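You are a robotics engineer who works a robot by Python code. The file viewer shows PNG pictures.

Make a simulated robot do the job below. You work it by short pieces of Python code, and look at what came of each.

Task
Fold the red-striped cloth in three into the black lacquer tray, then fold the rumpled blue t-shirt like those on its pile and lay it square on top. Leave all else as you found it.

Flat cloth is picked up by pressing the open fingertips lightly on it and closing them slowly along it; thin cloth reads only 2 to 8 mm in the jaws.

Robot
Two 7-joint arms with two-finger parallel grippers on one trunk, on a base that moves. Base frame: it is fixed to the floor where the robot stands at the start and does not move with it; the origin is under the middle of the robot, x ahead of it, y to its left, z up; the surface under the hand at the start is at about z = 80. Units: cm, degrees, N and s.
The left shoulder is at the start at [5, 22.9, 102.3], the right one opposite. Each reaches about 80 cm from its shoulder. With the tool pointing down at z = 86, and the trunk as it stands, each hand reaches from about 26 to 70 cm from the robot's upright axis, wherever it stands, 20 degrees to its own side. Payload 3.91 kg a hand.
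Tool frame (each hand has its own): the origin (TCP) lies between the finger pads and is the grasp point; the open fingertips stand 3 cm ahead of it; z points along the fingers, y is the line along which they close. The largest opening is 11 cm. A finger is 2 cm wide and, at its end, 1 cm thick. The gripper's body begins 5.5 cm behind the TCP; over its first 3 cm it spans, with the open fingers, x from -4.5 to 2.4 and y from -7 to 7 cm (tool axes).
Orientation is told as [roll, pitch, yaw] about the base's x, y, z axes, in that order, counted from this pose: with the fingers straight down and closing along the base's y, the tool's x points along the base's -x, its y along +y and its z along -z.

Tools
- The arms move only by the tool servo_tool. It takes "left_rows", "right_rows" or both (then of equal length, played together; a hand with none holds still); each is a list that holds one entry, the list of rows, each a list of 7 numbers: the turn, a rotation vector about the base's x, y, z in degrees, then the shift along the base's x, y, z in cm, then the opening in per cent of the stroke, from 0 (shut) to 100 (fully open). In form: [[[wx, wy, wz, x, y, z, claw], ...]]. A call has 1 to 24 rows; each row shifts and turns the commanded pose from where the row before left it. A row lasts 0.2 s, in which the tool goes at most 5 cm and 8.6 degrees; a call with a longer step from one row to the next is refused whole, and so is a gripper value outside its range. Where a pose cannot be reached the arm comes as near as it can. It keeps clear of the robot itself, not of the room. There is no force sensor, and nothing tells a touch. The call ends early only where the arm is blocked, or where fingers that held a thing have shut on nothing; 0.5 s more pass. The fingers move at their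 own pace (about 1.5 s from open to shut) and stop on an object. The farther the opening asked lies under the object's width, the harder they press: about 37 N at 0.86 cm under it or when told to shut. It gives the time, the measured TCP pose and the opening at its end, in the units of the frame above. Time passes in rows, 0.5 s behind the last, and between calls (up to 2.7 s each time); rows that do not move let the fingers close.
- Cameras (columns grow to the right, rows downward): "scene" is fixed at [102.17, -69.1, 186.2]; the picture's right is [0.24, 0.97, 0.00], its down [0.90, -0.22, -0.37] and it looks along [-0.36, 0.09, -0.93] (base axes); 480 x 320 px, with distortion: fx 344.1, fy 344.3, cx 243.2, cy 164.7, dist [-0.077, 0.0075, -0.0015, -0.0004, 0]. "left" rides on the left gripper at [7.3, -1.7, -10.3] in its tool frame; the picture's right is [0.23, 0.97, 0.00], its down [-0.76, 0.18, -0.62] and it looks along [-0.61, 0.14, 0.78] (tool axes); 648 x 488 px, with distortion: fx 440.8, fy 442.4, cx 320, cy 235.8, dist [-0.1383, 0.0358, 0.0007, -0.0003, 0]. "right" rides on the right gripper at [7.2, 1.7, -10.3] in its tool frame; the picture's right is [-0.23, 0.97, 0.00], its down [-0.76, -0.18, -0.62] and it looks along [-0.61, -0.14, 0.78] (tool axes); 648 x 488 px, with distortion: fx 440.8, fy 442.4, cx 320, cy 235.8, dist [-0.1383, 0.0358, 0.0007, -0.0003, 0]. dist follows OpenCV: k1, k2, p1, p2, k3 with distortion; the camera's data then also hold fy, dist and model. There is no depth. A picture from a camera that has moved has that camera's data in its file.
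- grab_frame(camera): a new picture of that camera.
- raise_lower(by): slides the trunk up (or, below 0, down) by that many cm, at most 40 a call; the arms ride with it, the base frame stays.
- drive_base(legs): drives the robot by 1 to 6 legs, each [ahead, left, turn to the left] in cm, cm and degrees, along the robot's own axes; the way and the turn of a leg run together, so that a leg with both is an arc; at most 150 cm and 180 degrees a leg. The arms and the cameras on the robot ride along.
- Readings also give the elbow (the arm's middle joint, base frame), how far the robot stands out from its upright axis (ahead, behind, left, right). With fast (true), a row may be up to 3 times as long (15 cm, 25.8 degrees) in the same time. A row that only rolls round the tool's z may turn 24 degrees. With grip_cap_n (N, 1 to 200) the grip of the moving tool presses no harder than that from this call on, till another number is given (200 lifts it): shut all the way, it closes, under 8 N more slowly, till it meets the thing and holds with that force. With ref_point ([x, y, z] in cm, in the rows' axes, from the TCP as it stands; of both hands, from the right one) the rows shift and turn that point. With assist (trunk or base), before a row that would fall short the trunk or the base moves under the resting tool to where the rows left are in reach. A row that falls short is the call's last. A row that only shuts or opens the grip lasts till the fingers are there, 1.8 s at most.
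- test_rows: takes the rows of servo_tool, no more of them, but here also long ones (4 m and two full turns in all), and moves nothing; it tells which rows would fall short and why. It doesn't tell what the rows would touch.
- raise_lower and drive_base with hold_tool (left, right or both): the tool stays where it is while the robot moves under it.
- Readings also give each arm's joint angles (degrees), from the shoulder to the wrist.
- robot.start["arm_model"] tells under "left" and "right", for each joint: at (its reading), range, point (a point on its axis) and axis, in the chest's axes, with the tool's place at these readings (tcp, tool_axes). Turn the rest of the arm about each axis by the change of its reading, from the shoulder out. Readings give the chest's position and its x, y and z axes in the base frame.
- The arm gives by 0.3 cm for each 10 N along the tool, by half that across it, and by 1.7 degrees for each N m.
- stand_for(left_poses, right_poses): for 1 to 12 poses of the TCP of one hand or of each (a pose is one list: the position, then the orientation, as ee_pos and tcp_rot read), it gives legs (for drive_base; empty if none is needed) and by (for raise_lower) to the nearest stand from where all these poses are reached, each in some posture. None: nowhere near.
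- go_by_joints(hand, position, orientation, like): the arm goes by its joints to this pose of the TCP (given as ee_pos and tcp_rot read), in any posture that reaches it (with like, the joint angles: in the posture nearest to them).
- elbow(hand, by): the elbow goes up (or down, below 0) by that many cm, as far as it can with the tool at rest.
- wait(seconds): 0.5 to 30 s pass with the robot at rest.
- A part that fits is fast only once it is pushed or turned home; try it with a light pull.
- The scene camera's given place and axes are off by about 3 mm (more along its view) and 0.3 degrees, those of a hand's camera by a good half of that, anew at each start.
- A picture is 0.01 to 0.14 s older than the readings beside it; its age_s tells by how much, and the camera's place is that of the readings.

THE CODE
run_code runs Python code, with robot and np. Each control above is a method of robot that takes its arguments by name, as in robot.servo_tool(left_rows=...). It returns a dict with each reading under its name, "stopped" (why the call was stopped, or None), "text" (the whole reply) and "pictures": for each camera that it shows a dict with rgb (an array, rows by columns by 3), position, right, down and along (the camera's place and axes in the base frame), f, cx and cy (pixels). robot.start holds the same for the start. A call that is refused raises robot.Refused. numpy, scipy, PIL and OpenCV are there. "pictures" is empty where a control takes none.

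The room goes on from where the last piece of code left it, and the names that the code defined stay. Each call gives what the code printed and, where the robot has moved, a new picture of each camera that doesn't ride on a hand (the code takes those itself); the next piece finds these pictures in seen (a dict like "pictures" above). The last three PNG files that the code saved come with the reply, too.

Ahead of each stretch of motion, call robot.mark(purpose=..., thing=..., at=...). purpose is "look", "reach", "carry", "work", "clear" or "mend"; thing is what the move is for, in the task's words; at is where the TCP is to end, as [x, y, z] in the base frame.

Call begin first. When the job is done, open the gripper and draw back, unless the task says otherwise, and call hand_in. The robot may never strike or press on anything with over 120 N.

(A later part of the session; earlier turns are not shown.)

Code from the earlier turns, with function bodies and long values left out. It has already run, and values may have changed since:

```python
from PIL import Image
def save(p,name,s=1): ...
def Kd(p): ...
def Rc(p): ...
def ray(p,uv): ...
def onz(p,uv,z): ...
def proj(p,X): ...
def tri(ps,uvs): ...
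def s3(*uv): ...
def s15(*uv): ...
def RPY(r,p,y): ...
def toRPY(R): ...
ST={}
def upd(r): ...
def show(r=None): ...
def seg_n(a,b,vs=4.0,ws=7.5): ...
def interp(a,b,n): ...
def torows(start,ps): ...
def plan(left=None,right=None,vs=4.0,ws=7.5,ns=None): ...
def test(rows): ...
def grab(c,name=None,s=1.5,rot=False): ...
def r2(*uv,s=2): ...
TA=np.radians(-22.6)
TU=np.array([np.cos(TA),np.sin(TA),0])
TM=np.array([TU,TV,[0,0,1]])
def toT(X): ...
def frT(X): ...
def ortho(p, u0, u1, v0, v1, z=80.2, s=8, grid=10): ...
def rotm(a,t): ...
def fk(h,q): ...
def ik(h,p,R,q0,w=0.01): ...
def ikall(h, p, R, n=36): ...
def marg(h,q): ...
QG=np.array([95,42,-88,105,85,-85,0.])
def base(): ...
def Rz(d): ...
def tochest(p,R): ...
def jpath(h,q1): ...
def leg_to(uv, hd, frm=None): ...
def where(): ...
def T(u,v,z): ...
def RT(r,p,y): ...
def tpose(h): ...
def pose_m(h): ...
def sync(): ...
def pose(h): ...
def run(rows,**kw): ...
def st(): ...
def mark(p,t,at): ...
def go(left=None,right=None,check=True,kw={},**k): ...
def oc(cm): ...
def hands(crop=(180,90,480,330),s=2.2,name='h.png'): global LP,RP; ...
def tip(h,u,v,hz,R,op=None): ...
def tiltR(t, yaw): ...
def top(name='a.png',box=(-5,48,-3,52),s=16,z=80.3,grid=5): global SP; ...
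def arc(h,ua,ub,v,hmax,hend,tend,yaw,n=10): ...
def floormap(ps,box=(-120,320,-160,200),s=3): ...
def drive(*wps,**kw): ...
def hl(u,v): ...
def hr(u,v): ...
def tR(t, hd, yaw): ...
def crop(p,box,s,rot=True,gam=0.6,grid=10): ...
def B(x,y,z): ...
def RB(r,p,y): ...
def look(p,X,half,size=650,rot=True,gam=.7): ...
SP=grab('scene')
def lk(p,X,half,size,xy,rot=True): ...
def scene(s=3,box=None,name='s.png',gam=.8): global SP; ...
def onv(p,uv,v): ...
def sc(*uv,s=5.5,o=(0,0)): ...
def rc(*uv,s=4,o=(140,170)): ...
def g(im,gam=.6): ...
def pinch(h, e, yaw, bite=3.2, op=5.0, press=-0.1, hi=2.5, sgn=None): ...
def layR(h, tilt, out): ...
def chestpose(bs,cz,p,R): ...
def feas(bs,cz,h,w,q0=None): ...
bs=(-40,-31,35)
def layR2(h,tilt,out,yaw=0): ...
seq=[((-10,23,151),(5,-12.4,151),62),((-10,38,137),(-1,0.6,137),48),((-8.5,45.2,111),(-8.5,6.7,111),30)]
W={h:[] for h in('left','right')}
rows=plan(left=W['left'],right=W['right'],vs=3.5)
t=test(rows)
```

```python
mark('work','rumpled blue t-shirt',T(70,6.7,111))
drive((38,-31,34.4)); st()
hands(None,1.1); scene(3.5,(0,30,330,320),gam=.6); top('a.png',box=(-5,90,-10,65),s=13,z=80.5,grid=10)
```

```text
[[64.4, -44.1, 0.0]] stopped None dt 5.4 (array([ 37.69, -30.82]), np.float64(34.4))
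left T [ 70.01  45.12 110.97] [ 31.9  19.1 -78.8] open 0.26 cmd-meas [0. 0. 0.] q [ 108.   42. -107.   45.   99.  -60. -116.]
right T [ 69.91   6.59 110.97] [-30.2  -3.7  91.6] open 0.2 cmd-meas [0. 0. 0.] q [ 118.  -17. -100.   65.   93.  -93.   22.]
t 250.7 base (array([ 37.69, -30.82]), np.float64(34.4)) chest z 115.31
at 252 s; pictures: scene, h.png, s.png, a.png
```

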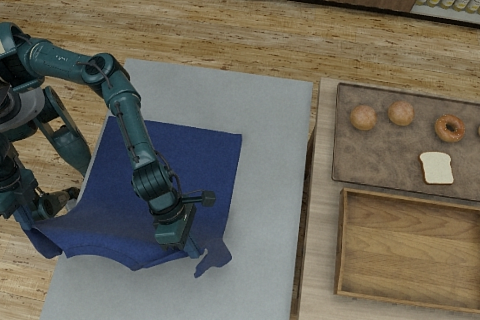

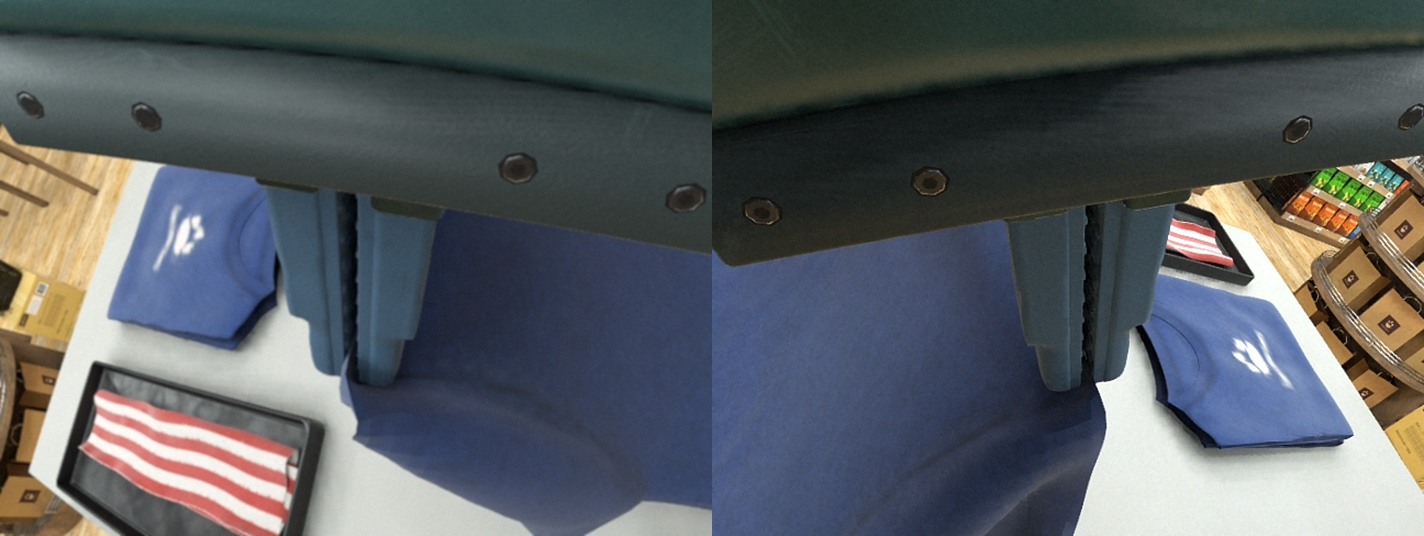

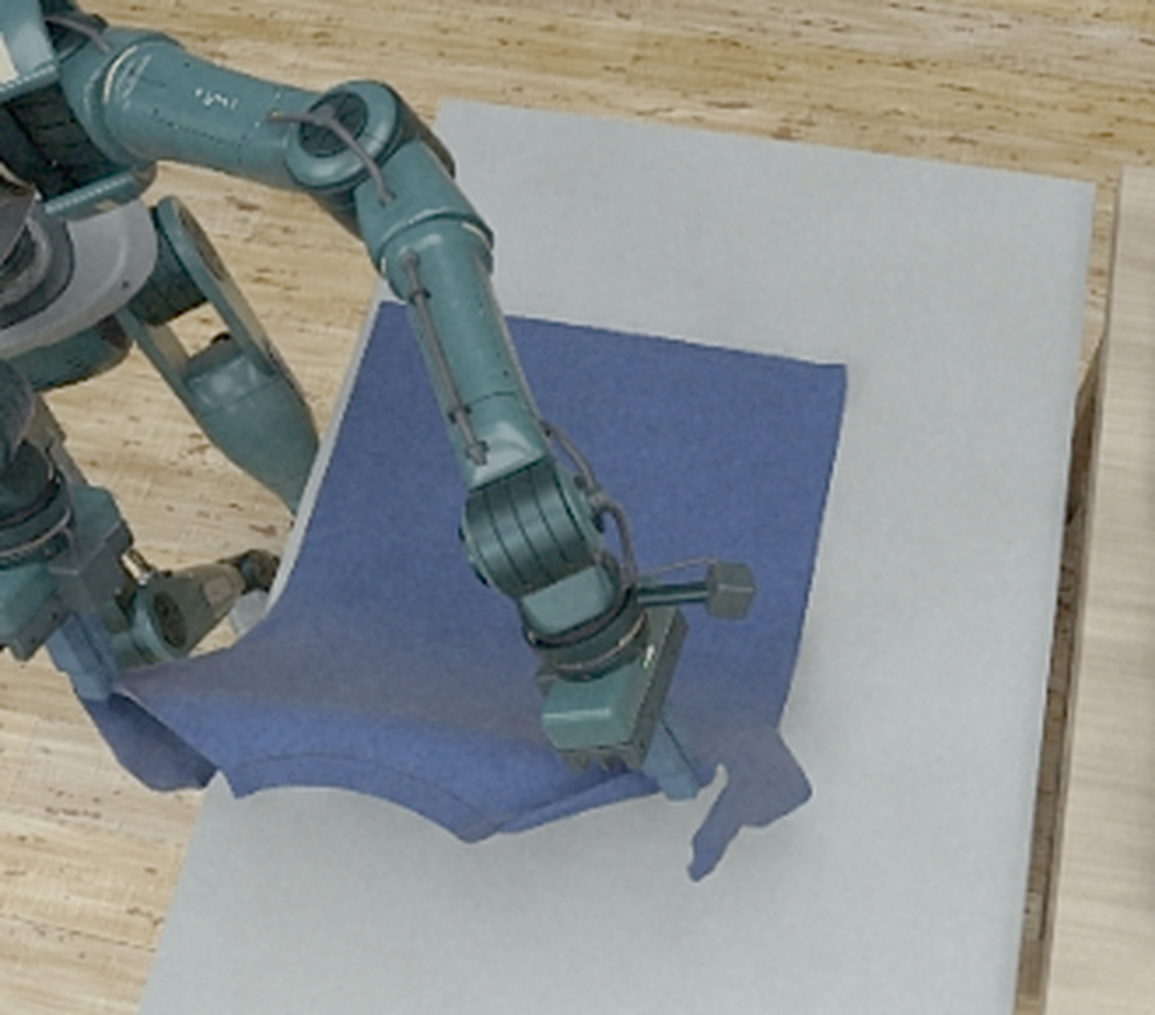

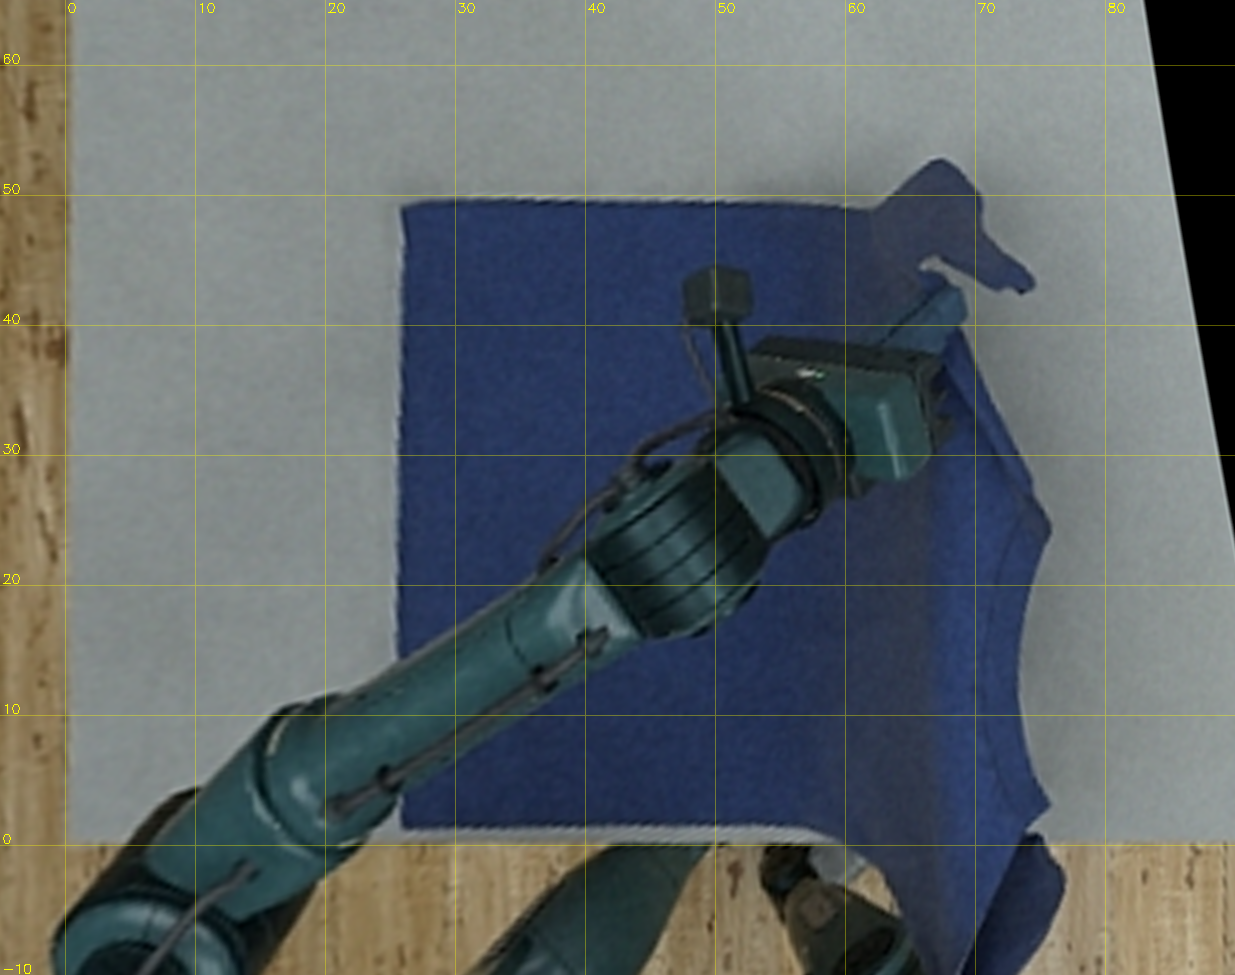

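```python
def onu(p,uv,u):
    r=ray(p,uv); o=np.array(p['position']); t=(u-toT(o)[0])/(r@TU); return toT(o+r*t[:,None])
for u in(-9,-6,-3): print(u,onu(SP,sc((1155,178),(1198,150),(550,160),(600,175),(630,165),(1130,145),(860,100),s=4.5),u).round(1).tolist())
def onzT(p,uv,z): return toT(onz(p,uv,z))
for z in(86,89,92,95): print(z,onzT(SP,sc((695,878),(810,795),(780,730),(165,790),(212,780),s=3.5,o=(0,30)),z).round(1).tolist())
```

```text
-9 [[-9.0, 49.1, 88.5], [-9.0, 52.4, 92.2], [-9.0, -3.9, 82.1], [-9.0, 0.3, 80.9], [-9.0, 3.5, 82.6], [-9.0, 47.0, 91.8], [-9.0, 25.5, 93.2]]
-6 [[-6.0, 49.4, 91.8], [-6.0, 52.6, 95.4], [-6.0, -1.8, 85.7], [-6.0, 2.3, 84.5], [-6.0, 5.4, 86.2], [-6.0, 47.4, 95.0], [-6.0, 26.6, 96.4]]
-3 [[-3.0, 49.8, 95.1], [-3.0, 52.8, 98.6], [-3.0, 0.3, 89.2], [-3.0, 4.2, 88.1], [-3.0, 7.2, 89.7], [-3.0, 47.8, 98.2], [-3.0, 27.7, 99.6]]
86 [[75.6, 45.0, 86.0], [67.7, 52.9, 86.0], [62.8, 49.6, 86.0], [76.4, -0.3, 86.0], [74.9, 3.5, 86.0]]
89 [[75.7, 45.4, 89.0], [68.0, 53.1, 89.0], [63.3, 49.8, 89.0], [76.5, 1.5, 89.0], [75.0, 5.1, 89.0]]
92 [[75.8, 45.8, 92.0], [68.4, 53.2, 92.0], [63.8, 50.1, 92.0], [76.5, 3.2, 92.0], [75.1, 6.8, 92.0]]
95 [[75.9, 46.2, 95.0], [68.7, 53.4, 95.0], [64.3, 50.4, 95.0], [76.6, 5.0, 95.0], [75.2, 8.4, 95.0]]
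at 252 s; pictures: none, as the robot has not moved
```

```python
def tl(h,u,v,hz,tilt,out,op=None): return tip(h,u,v,hz,layR(h,tilt,out),op)
mark('work','rumpled blue t-shirt',T(82,1,92))
go(left=[tl('left',73.5,40.5,25,30,28),tl('left',76,37.2,23,28,34)],right=[tl('right',74.5,1.2,24,26,8),tl('right',82,0.8,10,15,12)],vs=2.5)
drive((61,-24,48),hold_tool='both'); st()
hands(None,1.1); scene(3.5,(0,30,330,320),gam=.6)
```

```text
10 rows: every row is in reach
left T [ 74.79  35.56 105.77] [ 32.7  29.4 -72.6] open 0.26 cmd-meas [ 0.05 -0.04 -0.02] q [ 111.   40. -118.   73.   72.  -56.  -74.]
right T [81.28  1.39 92.77] [-15.2  11.6  87.1] open 0.2 cmd-meas [-0.04  0.03  0.01] q [  95.   -9. -111.   52.   94.  -89.    6.]
t 254.3 base (array([ 37.71, -30.82]), np.float64(34.4)) chest z 115.34
[[22.1, -10.2, 13.6]] stopped None dt 5.4 (array([ 60.8 , -23.67]), np.float64(48.0))
left T [ 74.79  35.61 105.8 ] [ 32.8  29.3 -72.3] open 0.26 cmd-meas [0. 0. 0.] q [ 122.   61. -120.  115.   63.  -62.  -67.]
right T [81.15  1.49 92.79] [-15.3  11.7  86.8] open 0.2 cmd-meas [0. 0. 0.] q [ 101.   -2. -108.  102.  100.  -90.   60.]
t 259.7 base (array([ 60.8 , -23.67]), np.float64(48.0)) chest z 115.32
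at 260 s; pictures: scene, h.png, s.png
```

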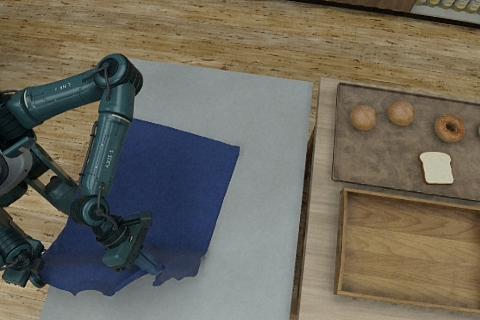

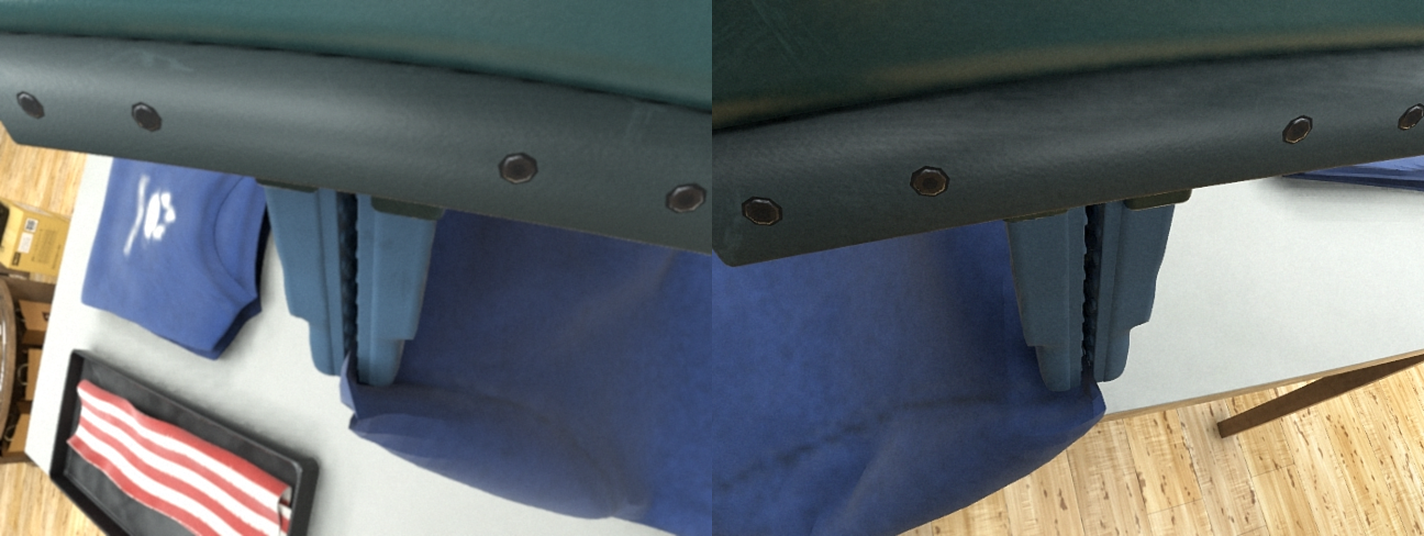

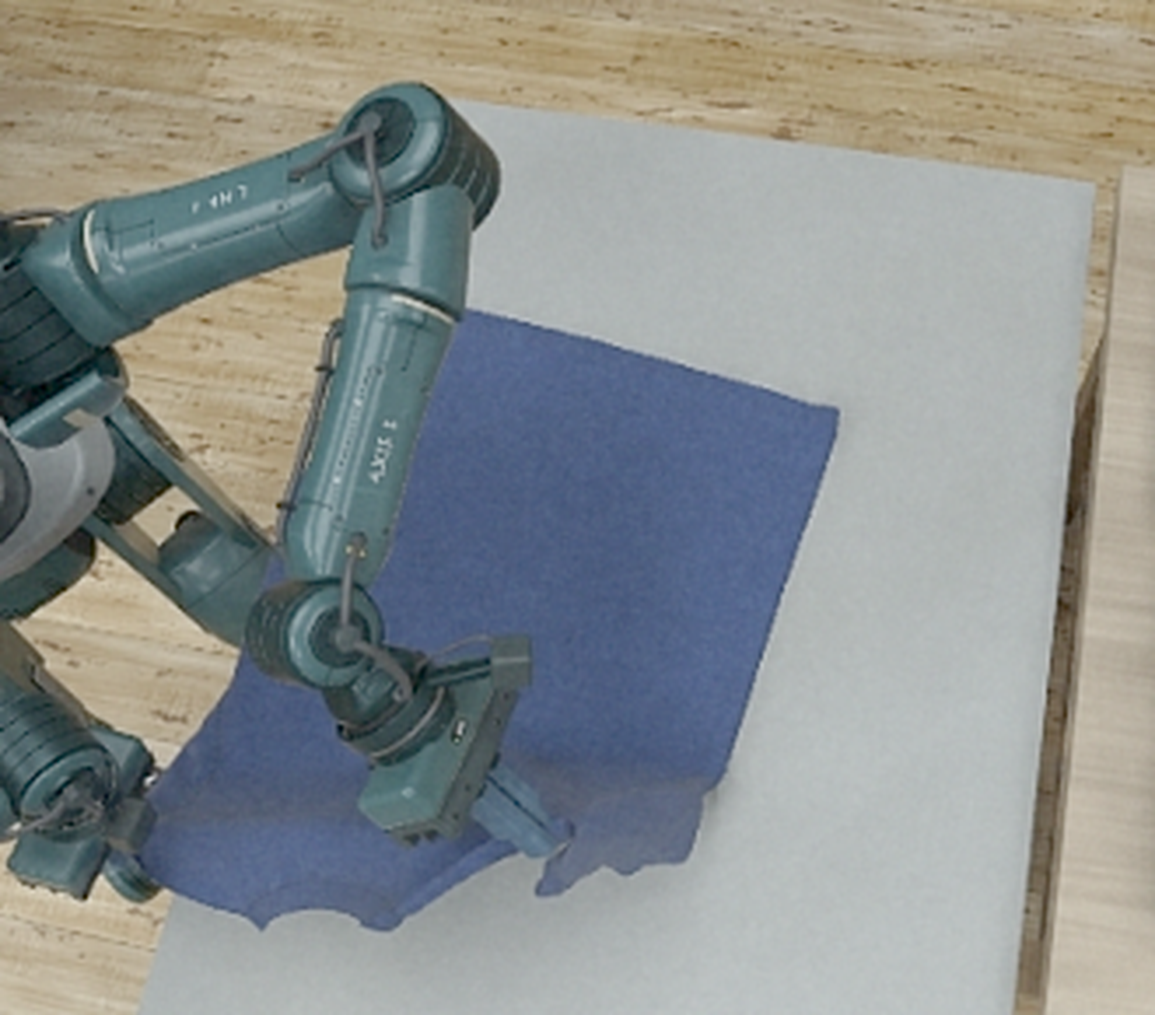

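```python
mark('work','rumpled blue t-shirt',T(82,11,92))
go(left=[tl('left',76.5,48.8,21,24,40),tl('left',78,51,14,18,40)],right=[tl('right',81.5,11.8,9,12,8),tl('right',82.5,12.2,8.5,10,8)],vs=2.2)
hands(None,1.1); scene(3.5,(0,30,330,320),gam=.6); top('a.png',box=(10,98,-10,65),s=13,z=80.5,grid=10)
```

```text
10 rows: every row is in reach
left T [77.39 48.98 96.69] [ 22.9  37.5 -75.5] open 0.26 cmd-meas [-0.1   0.09  0.05] q [ 106.   46. -124.   81.   61.  -49.  -78.]
right T [82.04 12.66 91.35] [-10.2   8.   88.5] open 0.2 cmd-meas [-0.06 -0.04  0.03] q [  95.  -10. -106.   74.   97.  -88.   42.]
t 263.1 base (array([ 60.81, -23.68]), np.float64(48.0)) chest z 115.3
at 264 s; pictures: scene, h.png, s.png, a.png
```

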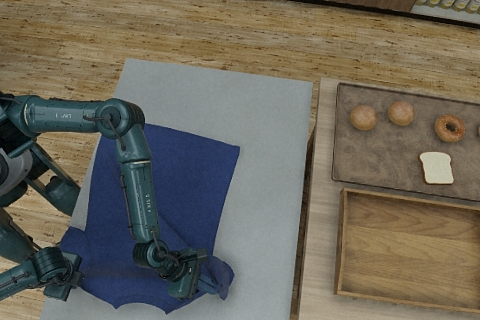

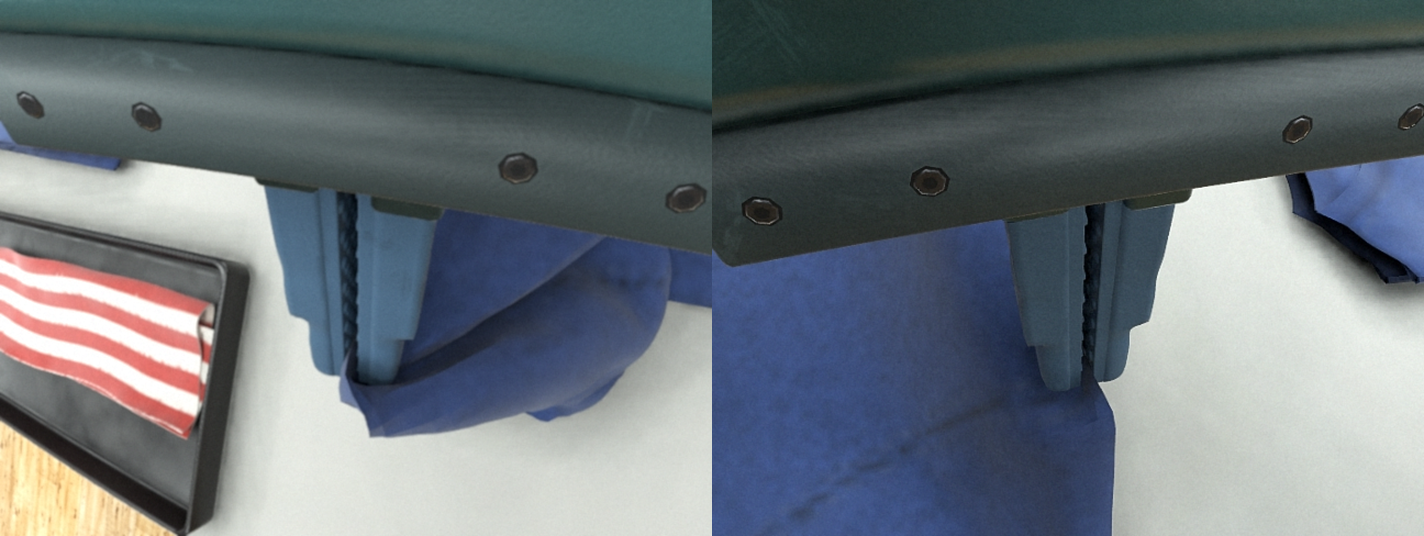

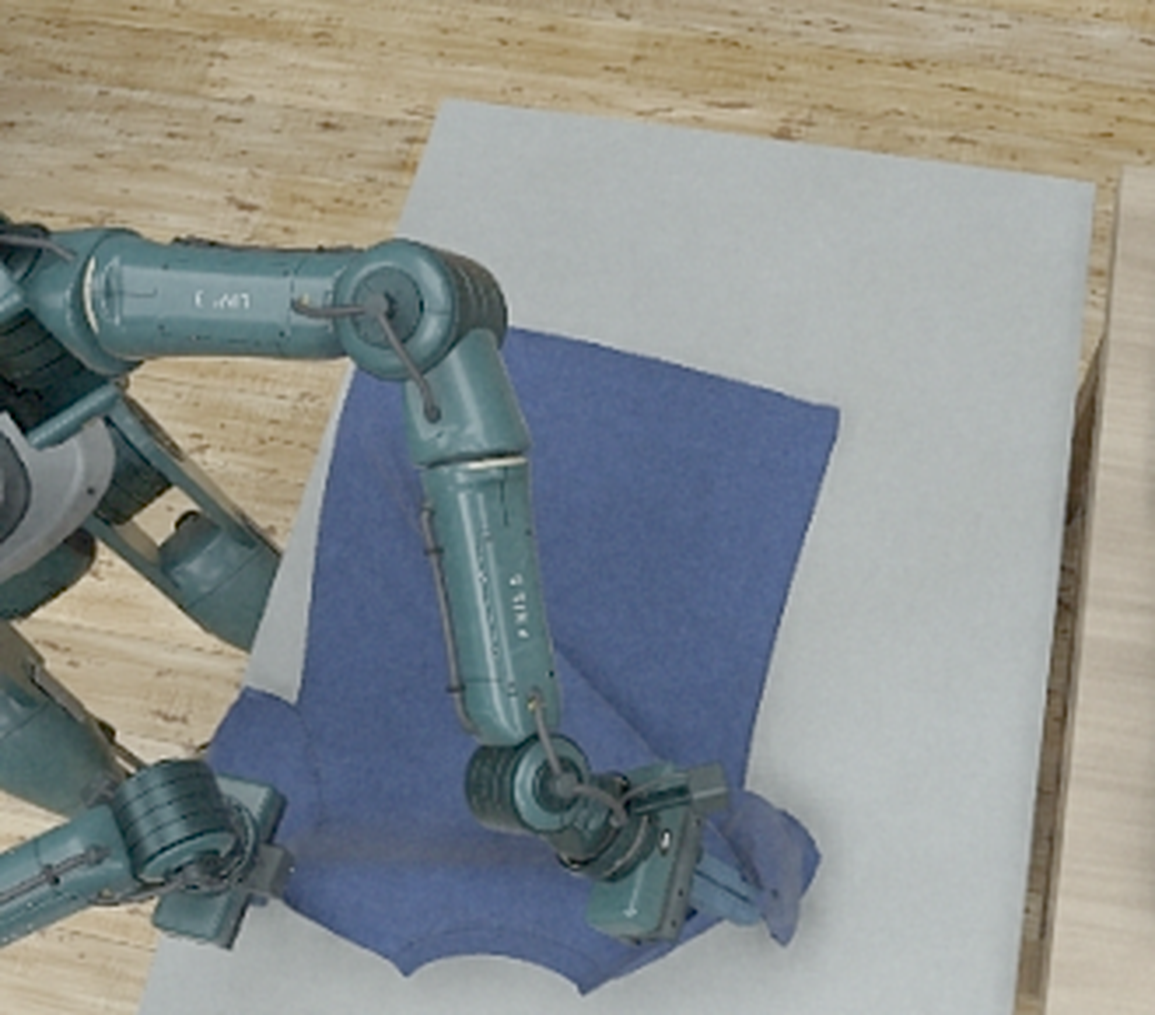

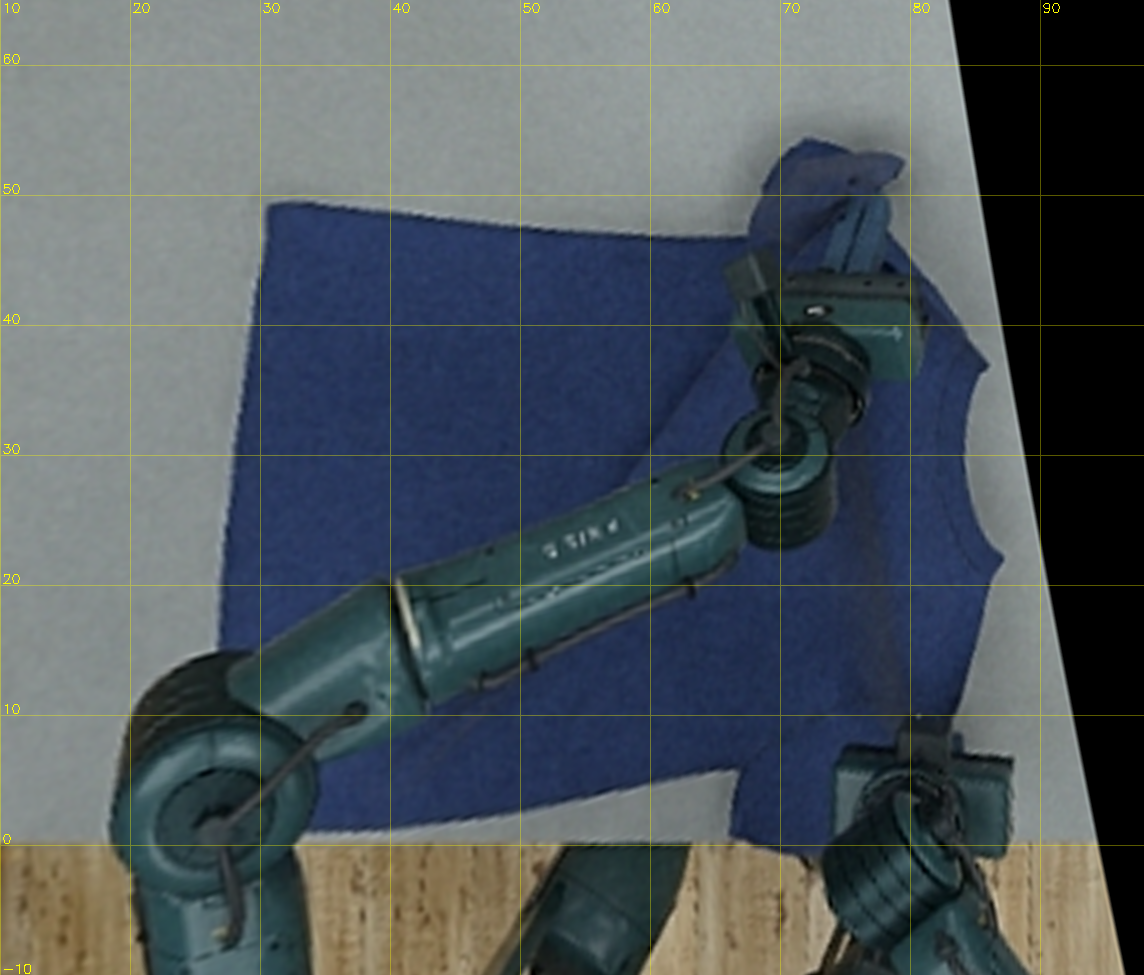

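```python
mark('work','rumpled blue t-shirt',T(89,3.5,84))
go(left=[tl('left',82,47.5,8.5,15,36),tl('left',87,43.5,5.5,12,30),tl('left',91.3,42.3,4.5,10,25),tl('left',91.0,42.3,1.2,10,22)],
   right=[tl('right',84,8.3,6.5,6,8),tl('right',86.5,4.2,5,2,6),tl('right',89.3,3.0,4.5,0,4),tl('right',89.0,3.0,1.2,0,2)],vs=2.0)
hands(None,1.1); top('a.png',box=(10,98,-10,65),s=13,z=80.5,grid=10)
```

```text
13 rows: every row is in reach
left T [90.59 41.16 84.48] [ 10.7  21.7 -86.2] open 0.26 cmd-meas [-0.07  0.01  0.01] q [  86.   18. -114.   48.   83.  -54.  -97.]
right T [89.08  3.17 84.14] [ 0.1  2.3 89.9] open 0.2 cmd-meas [-0.08 -0.06  0.01] q [  90.   16. -112.  101.   87.  -70.   43.]
t 266.6 base (array([ 60.81, -23.68]), np.float64(48.0)) chest z 115.35
at 267 s; pictures: scene, h.png, a.png
```

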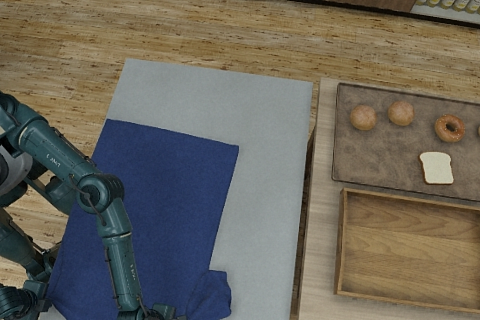

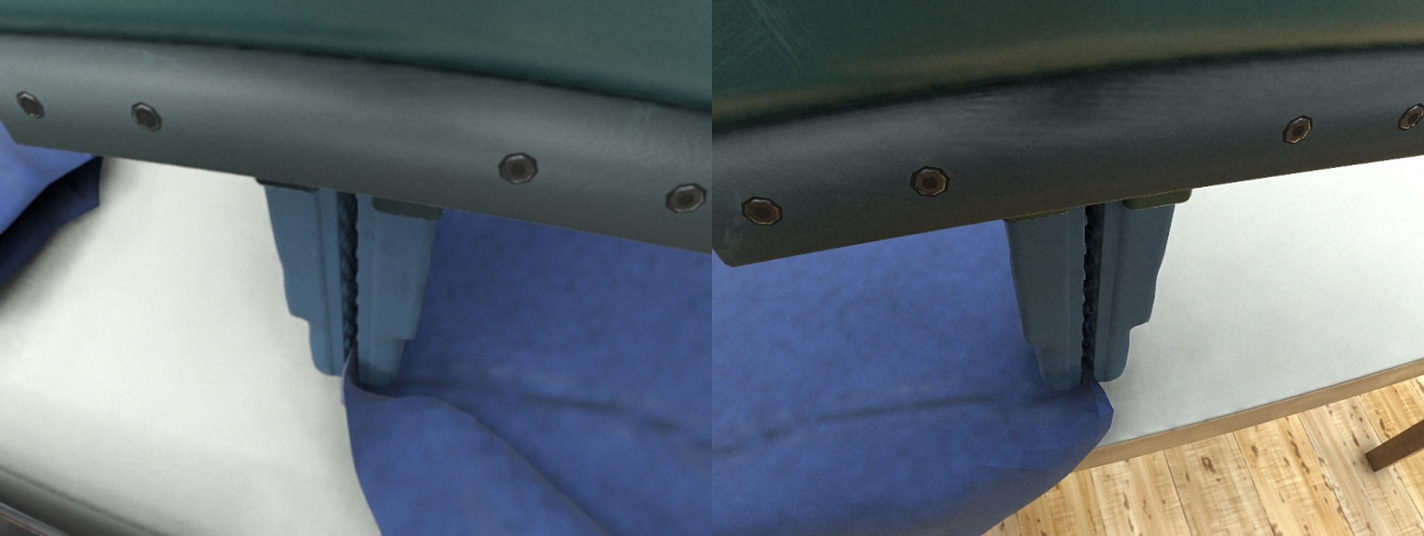

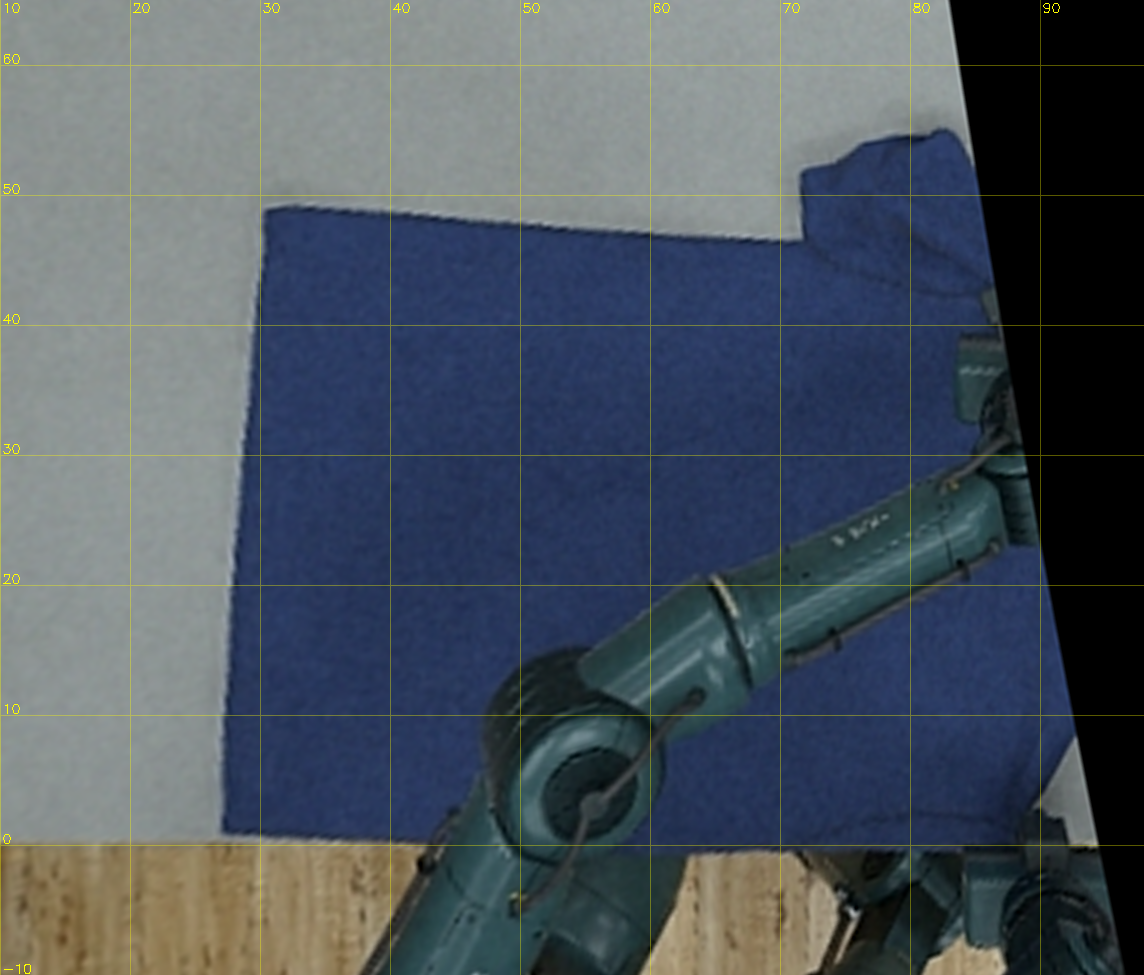

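```python
mark('clear','rumpled blue t-shirt',T(88,39,93))
go(left=[tl('left',91.4,42.3,1.4,9,21,oc(2.4)),tl('left',92.3,41.8,5,7,18,oc(3)),(T(86,36,96),RB(0,0,-75),oc(3.8)),(B(34,28.3,91),RB(0,0,-93),oc(3.8))],vs=[2,2.5,4,4.5],ns=[3,2,0,0])
LA=grab('left')
mark('reach','rumpled blue t-shirt',T(29.7,2,91))
drive((58,-32,90),hold_tool='right'); st()
hands(None,1.1); top('a.png',box=(10,98,-10,65),s=13,z=80.5,grid=10)
Image.fromarray(g(ortho(LP,22,44,-6,12,z=80.9,s=36,grid=2))).save('b.png')
```

```text
21 rows: every row is in reach
left T [62.53 20.41 91.  ] [  0.3  -0.2 -45.1] open 3.92 cmd-meas [-0.    0.12  0.  ] q [ 106.   72. -119.  129.   84.  -76.  -36.]
right T [89.03  3.18 84.11] [ 0.1  2.3 89.9] open 0.2 cmd-meas [-0.03 -0.08  0.04] q [  90.   16. -112.  101.   87.  -70.   43.]
t 271.5 base (array([ 60.81, -23.68]), np.float64(48.0)) chest z 115.36
[[-9.0, -0.4, 42.0]] stopped None dt 6.6 (array([ 58.29, -32.23]), np.float64(90.2))
left T [29.6   1.61 90.98] [ 0.2 -0.2 -2.8] open 3.92 cmd-meas [0. 0. 0.] q [ 105.   72. -119.  129.   84.  -76.  -36.]
right T [88.85  3.3  84.13] [-0.3  2.  90.5] open 0.2 cmd-meas [0. 0. 0.] q [  96.   69. -122.  120.   80.  -68.   52.]
t 278.1 base (array([ 58.29, -32.23]), np.float64(90.2)) chest z 115.43
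at 278 s; pictures: scene, h.png, a.png, b.png
```

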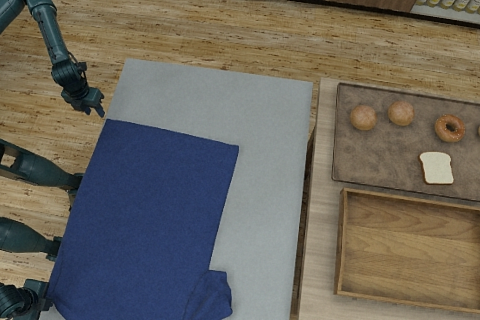

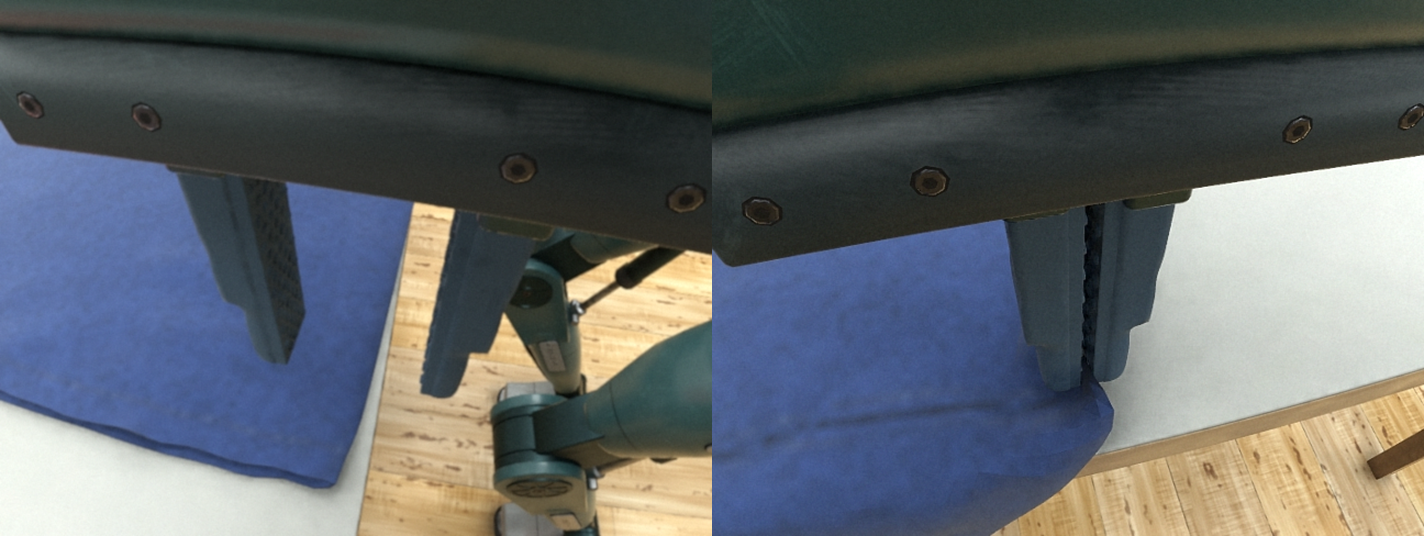

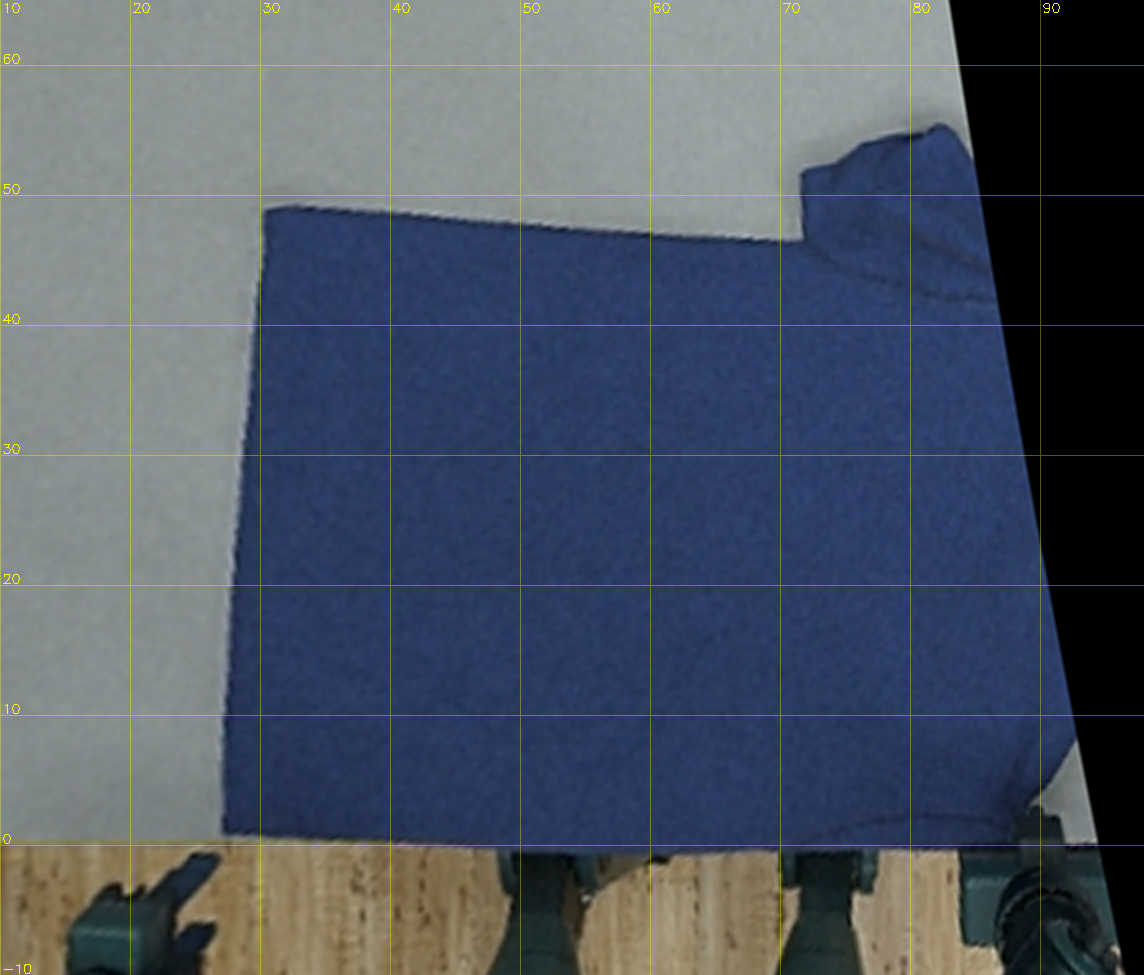

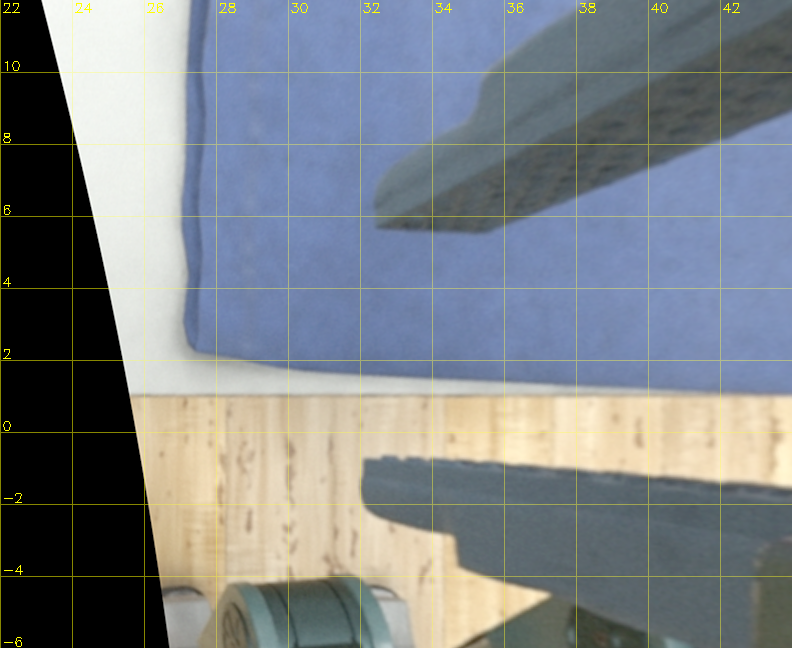

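```python
mark('reach','rumpled blue t-shirt',T(30,5.2,83.5))
l=pinch('left',(30,1.75),-3,bite=3.6,op=3.9,sgn=-1,press=-0.1); print([toT(w[0]) for w in l])
go(left=l,vs=2.5,ns=[0,1,2,8])
hands((150,170,500,488),2)
if ST['left_opening']>0.12:
    mark('work','rumpled blue t-shirt',T(30,-4,85))
    go(left=[tip('left',30,3.5,1.3,RT(0,0,-2)),tip('left',30,-4.3,1.6,RT(0,0,0))],right=[tl('right',88.9,2.2,1.5,0,2),tl('right',89.2,-3.3,1.8,0,2)],vs=1.6)
    top('a.png',box=(10,98,-12,65),s=13,z=80.5,grid=10)
```

```text
[array([30.09,  3.4 , 86.05]), array([30.09,  3.4 , 84.15]), array([30.09,  3.4 , 83.45]), array([30.18,  5.2 , 83.45])]
14 rows: every row is in reach
left T [30.28  5.14 83.58] [ 0.2  0.1 -2.7] open 0.58 cmd-meas [-0.1   0.05 -0.13] q [  94.   62. -121.  117.   78.  -65.  -35.]
right T [88.85  3.3  84.13] [-0.3  2.  90.4] open 0.2 cmd-meas [-0.01 -0.    0.  ] q [  95.   69. -122.  119.   80.  -67.   52.]
t 281.3 base (array([ 58.3 , -32.24]), np.float64(90.2)) chest z 115.54
7 rows: every row is in reach
left T [30.03 -4.25 85.17] [-0.2 -0.1  0.2] open 0.55 cmd-meas [-0.03 -0.05 -0.02] q [  94.   76. -123.  137.   69.  -70.  -26.]
right T [89.16 -3.21 84.79] [ 0.2  2.2 90. ] open 0.2 cmd-meas [ 0.04  0.02 -0.04] q [  95.   80. -122.  132.   73.  -70.   56.]
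t 283.2 base (array([ 58.3 , -32.24]), np.float64(90.2)) chest z 115.55
at 283 s; pictures: scene, h.png, a.png
```

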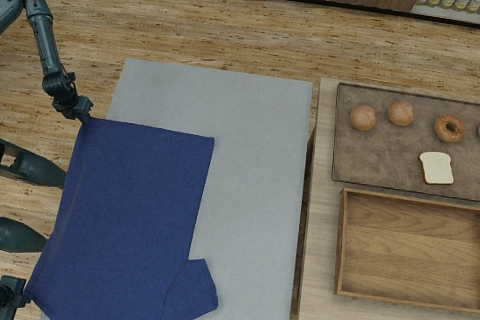

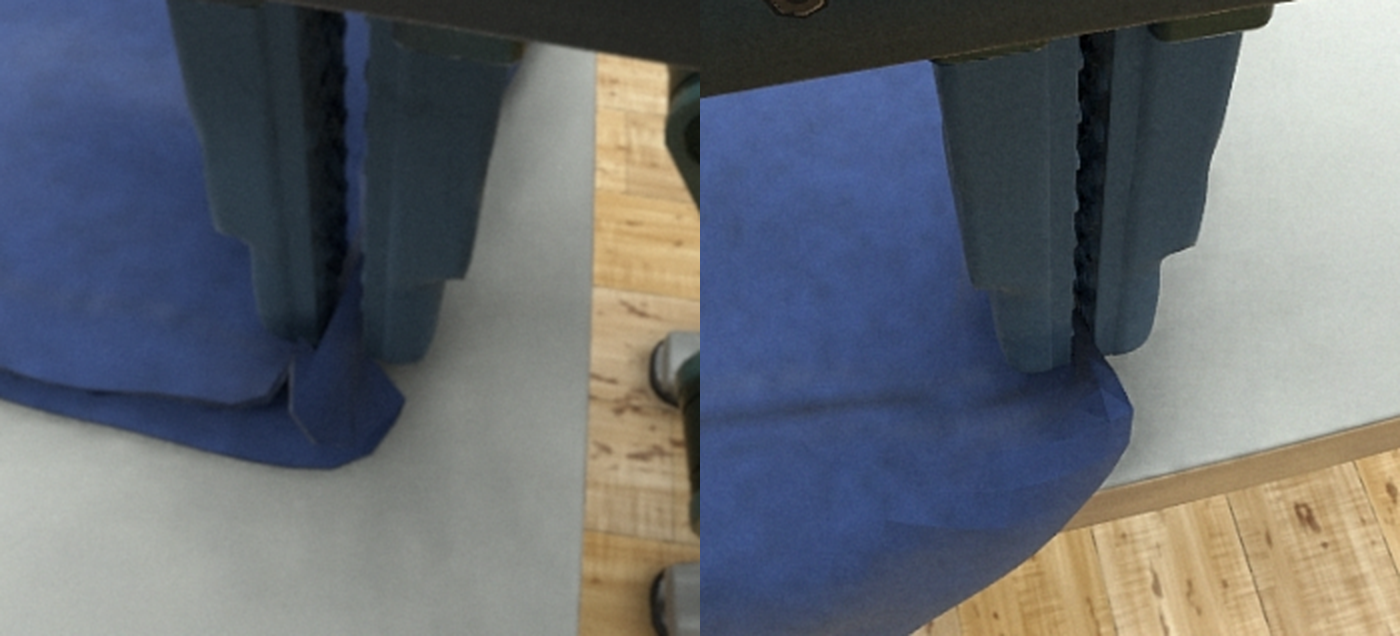

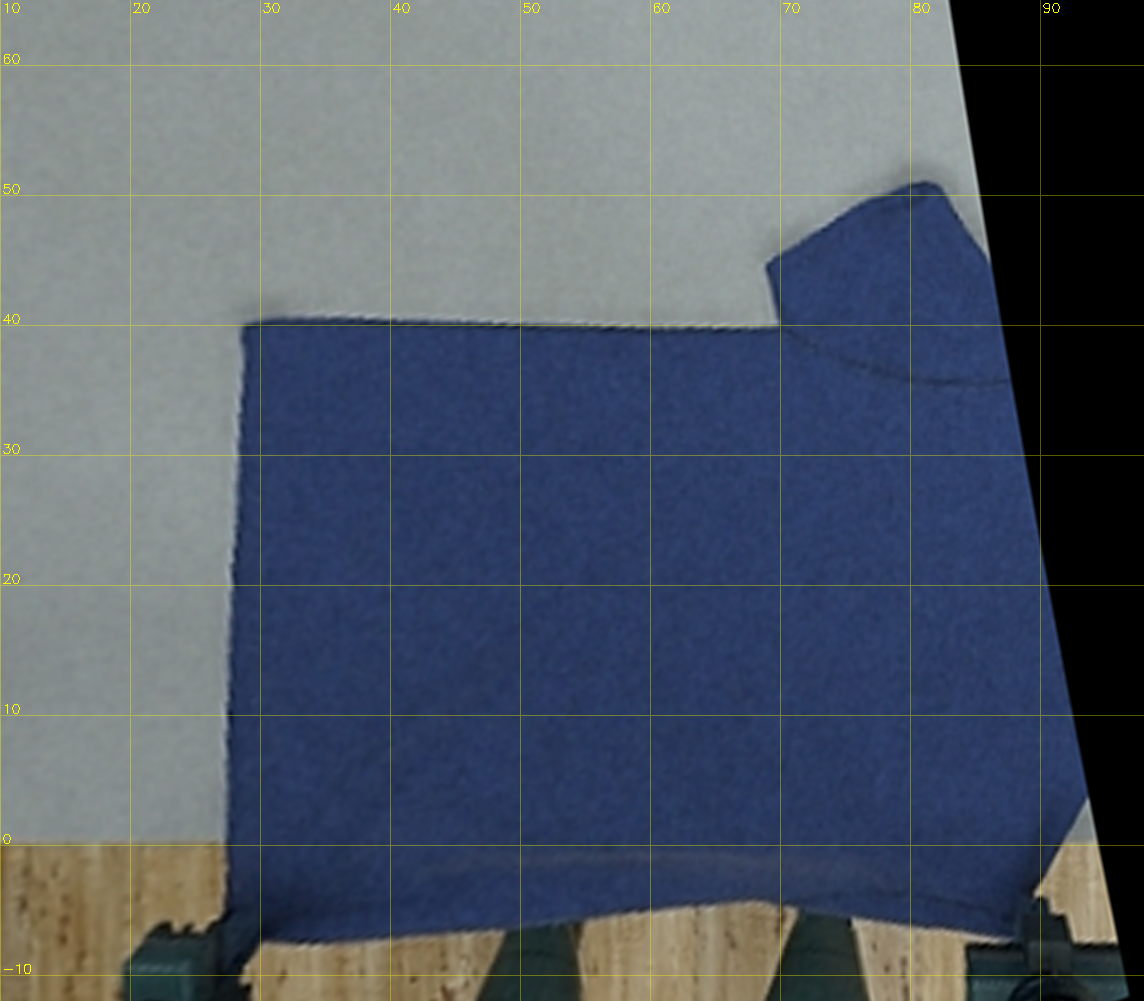

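```python
def arcp(va,vb,hmax,h0,hend,n=10):
    out=[]
    for i in range(1,n+1):
        t=i/n; a0=np.arcsin(min(h0/hmax,1)); a1=np.pi-np.arcsin(hend/hmax); a=a0+(a1-a0)*t
        x=(np.cos(a0)-np.cos(a))/(np.cos(a0)-np.cos(a1)); out.append((va+(vb-va)*x,hmax*np.sin(a),t))
    return out
mark('work','rumpled blue t-shirt',T(89,15.5,85))
go(left=[tip('left',30,v,z,tR(22*t,90,-90)) for v,z,t in arcp(-4.3,10.4,6.8,1.6,1.7,12)],
   right=[tl('right',89.2,v,z,0,2+10*t) for v,z,t in arcp(-3.3,15.5,8.4,1.8,2.4,12)],vs=2.6)
hands(None,1.1); top('a.png',box=(10,98,-12,65),s=13,z=80.5,grid=10)
```

```text
12 rows: every row is in reach
left T [30.04 11.41 85.08] [-21.8   0.    0. ] open 0.55 cmd-meas [-0.04  0.11 -0.05] q [  90.   46. -113.   85.  105.  -84.  -55.]
right T [89.12 16.11 85.27] [-0.1 11.7 89.8] open 0.2 cmd-meas [0.08 0.02 0.01] q [  91.   47. -114.   81.  101.  -78.   31.]
t 286.2 base (array([ 58.29, -32.25]), np.float64(90.2)) chest z 115.48
at 286 s; pictures: scene, h.png, a.png
```

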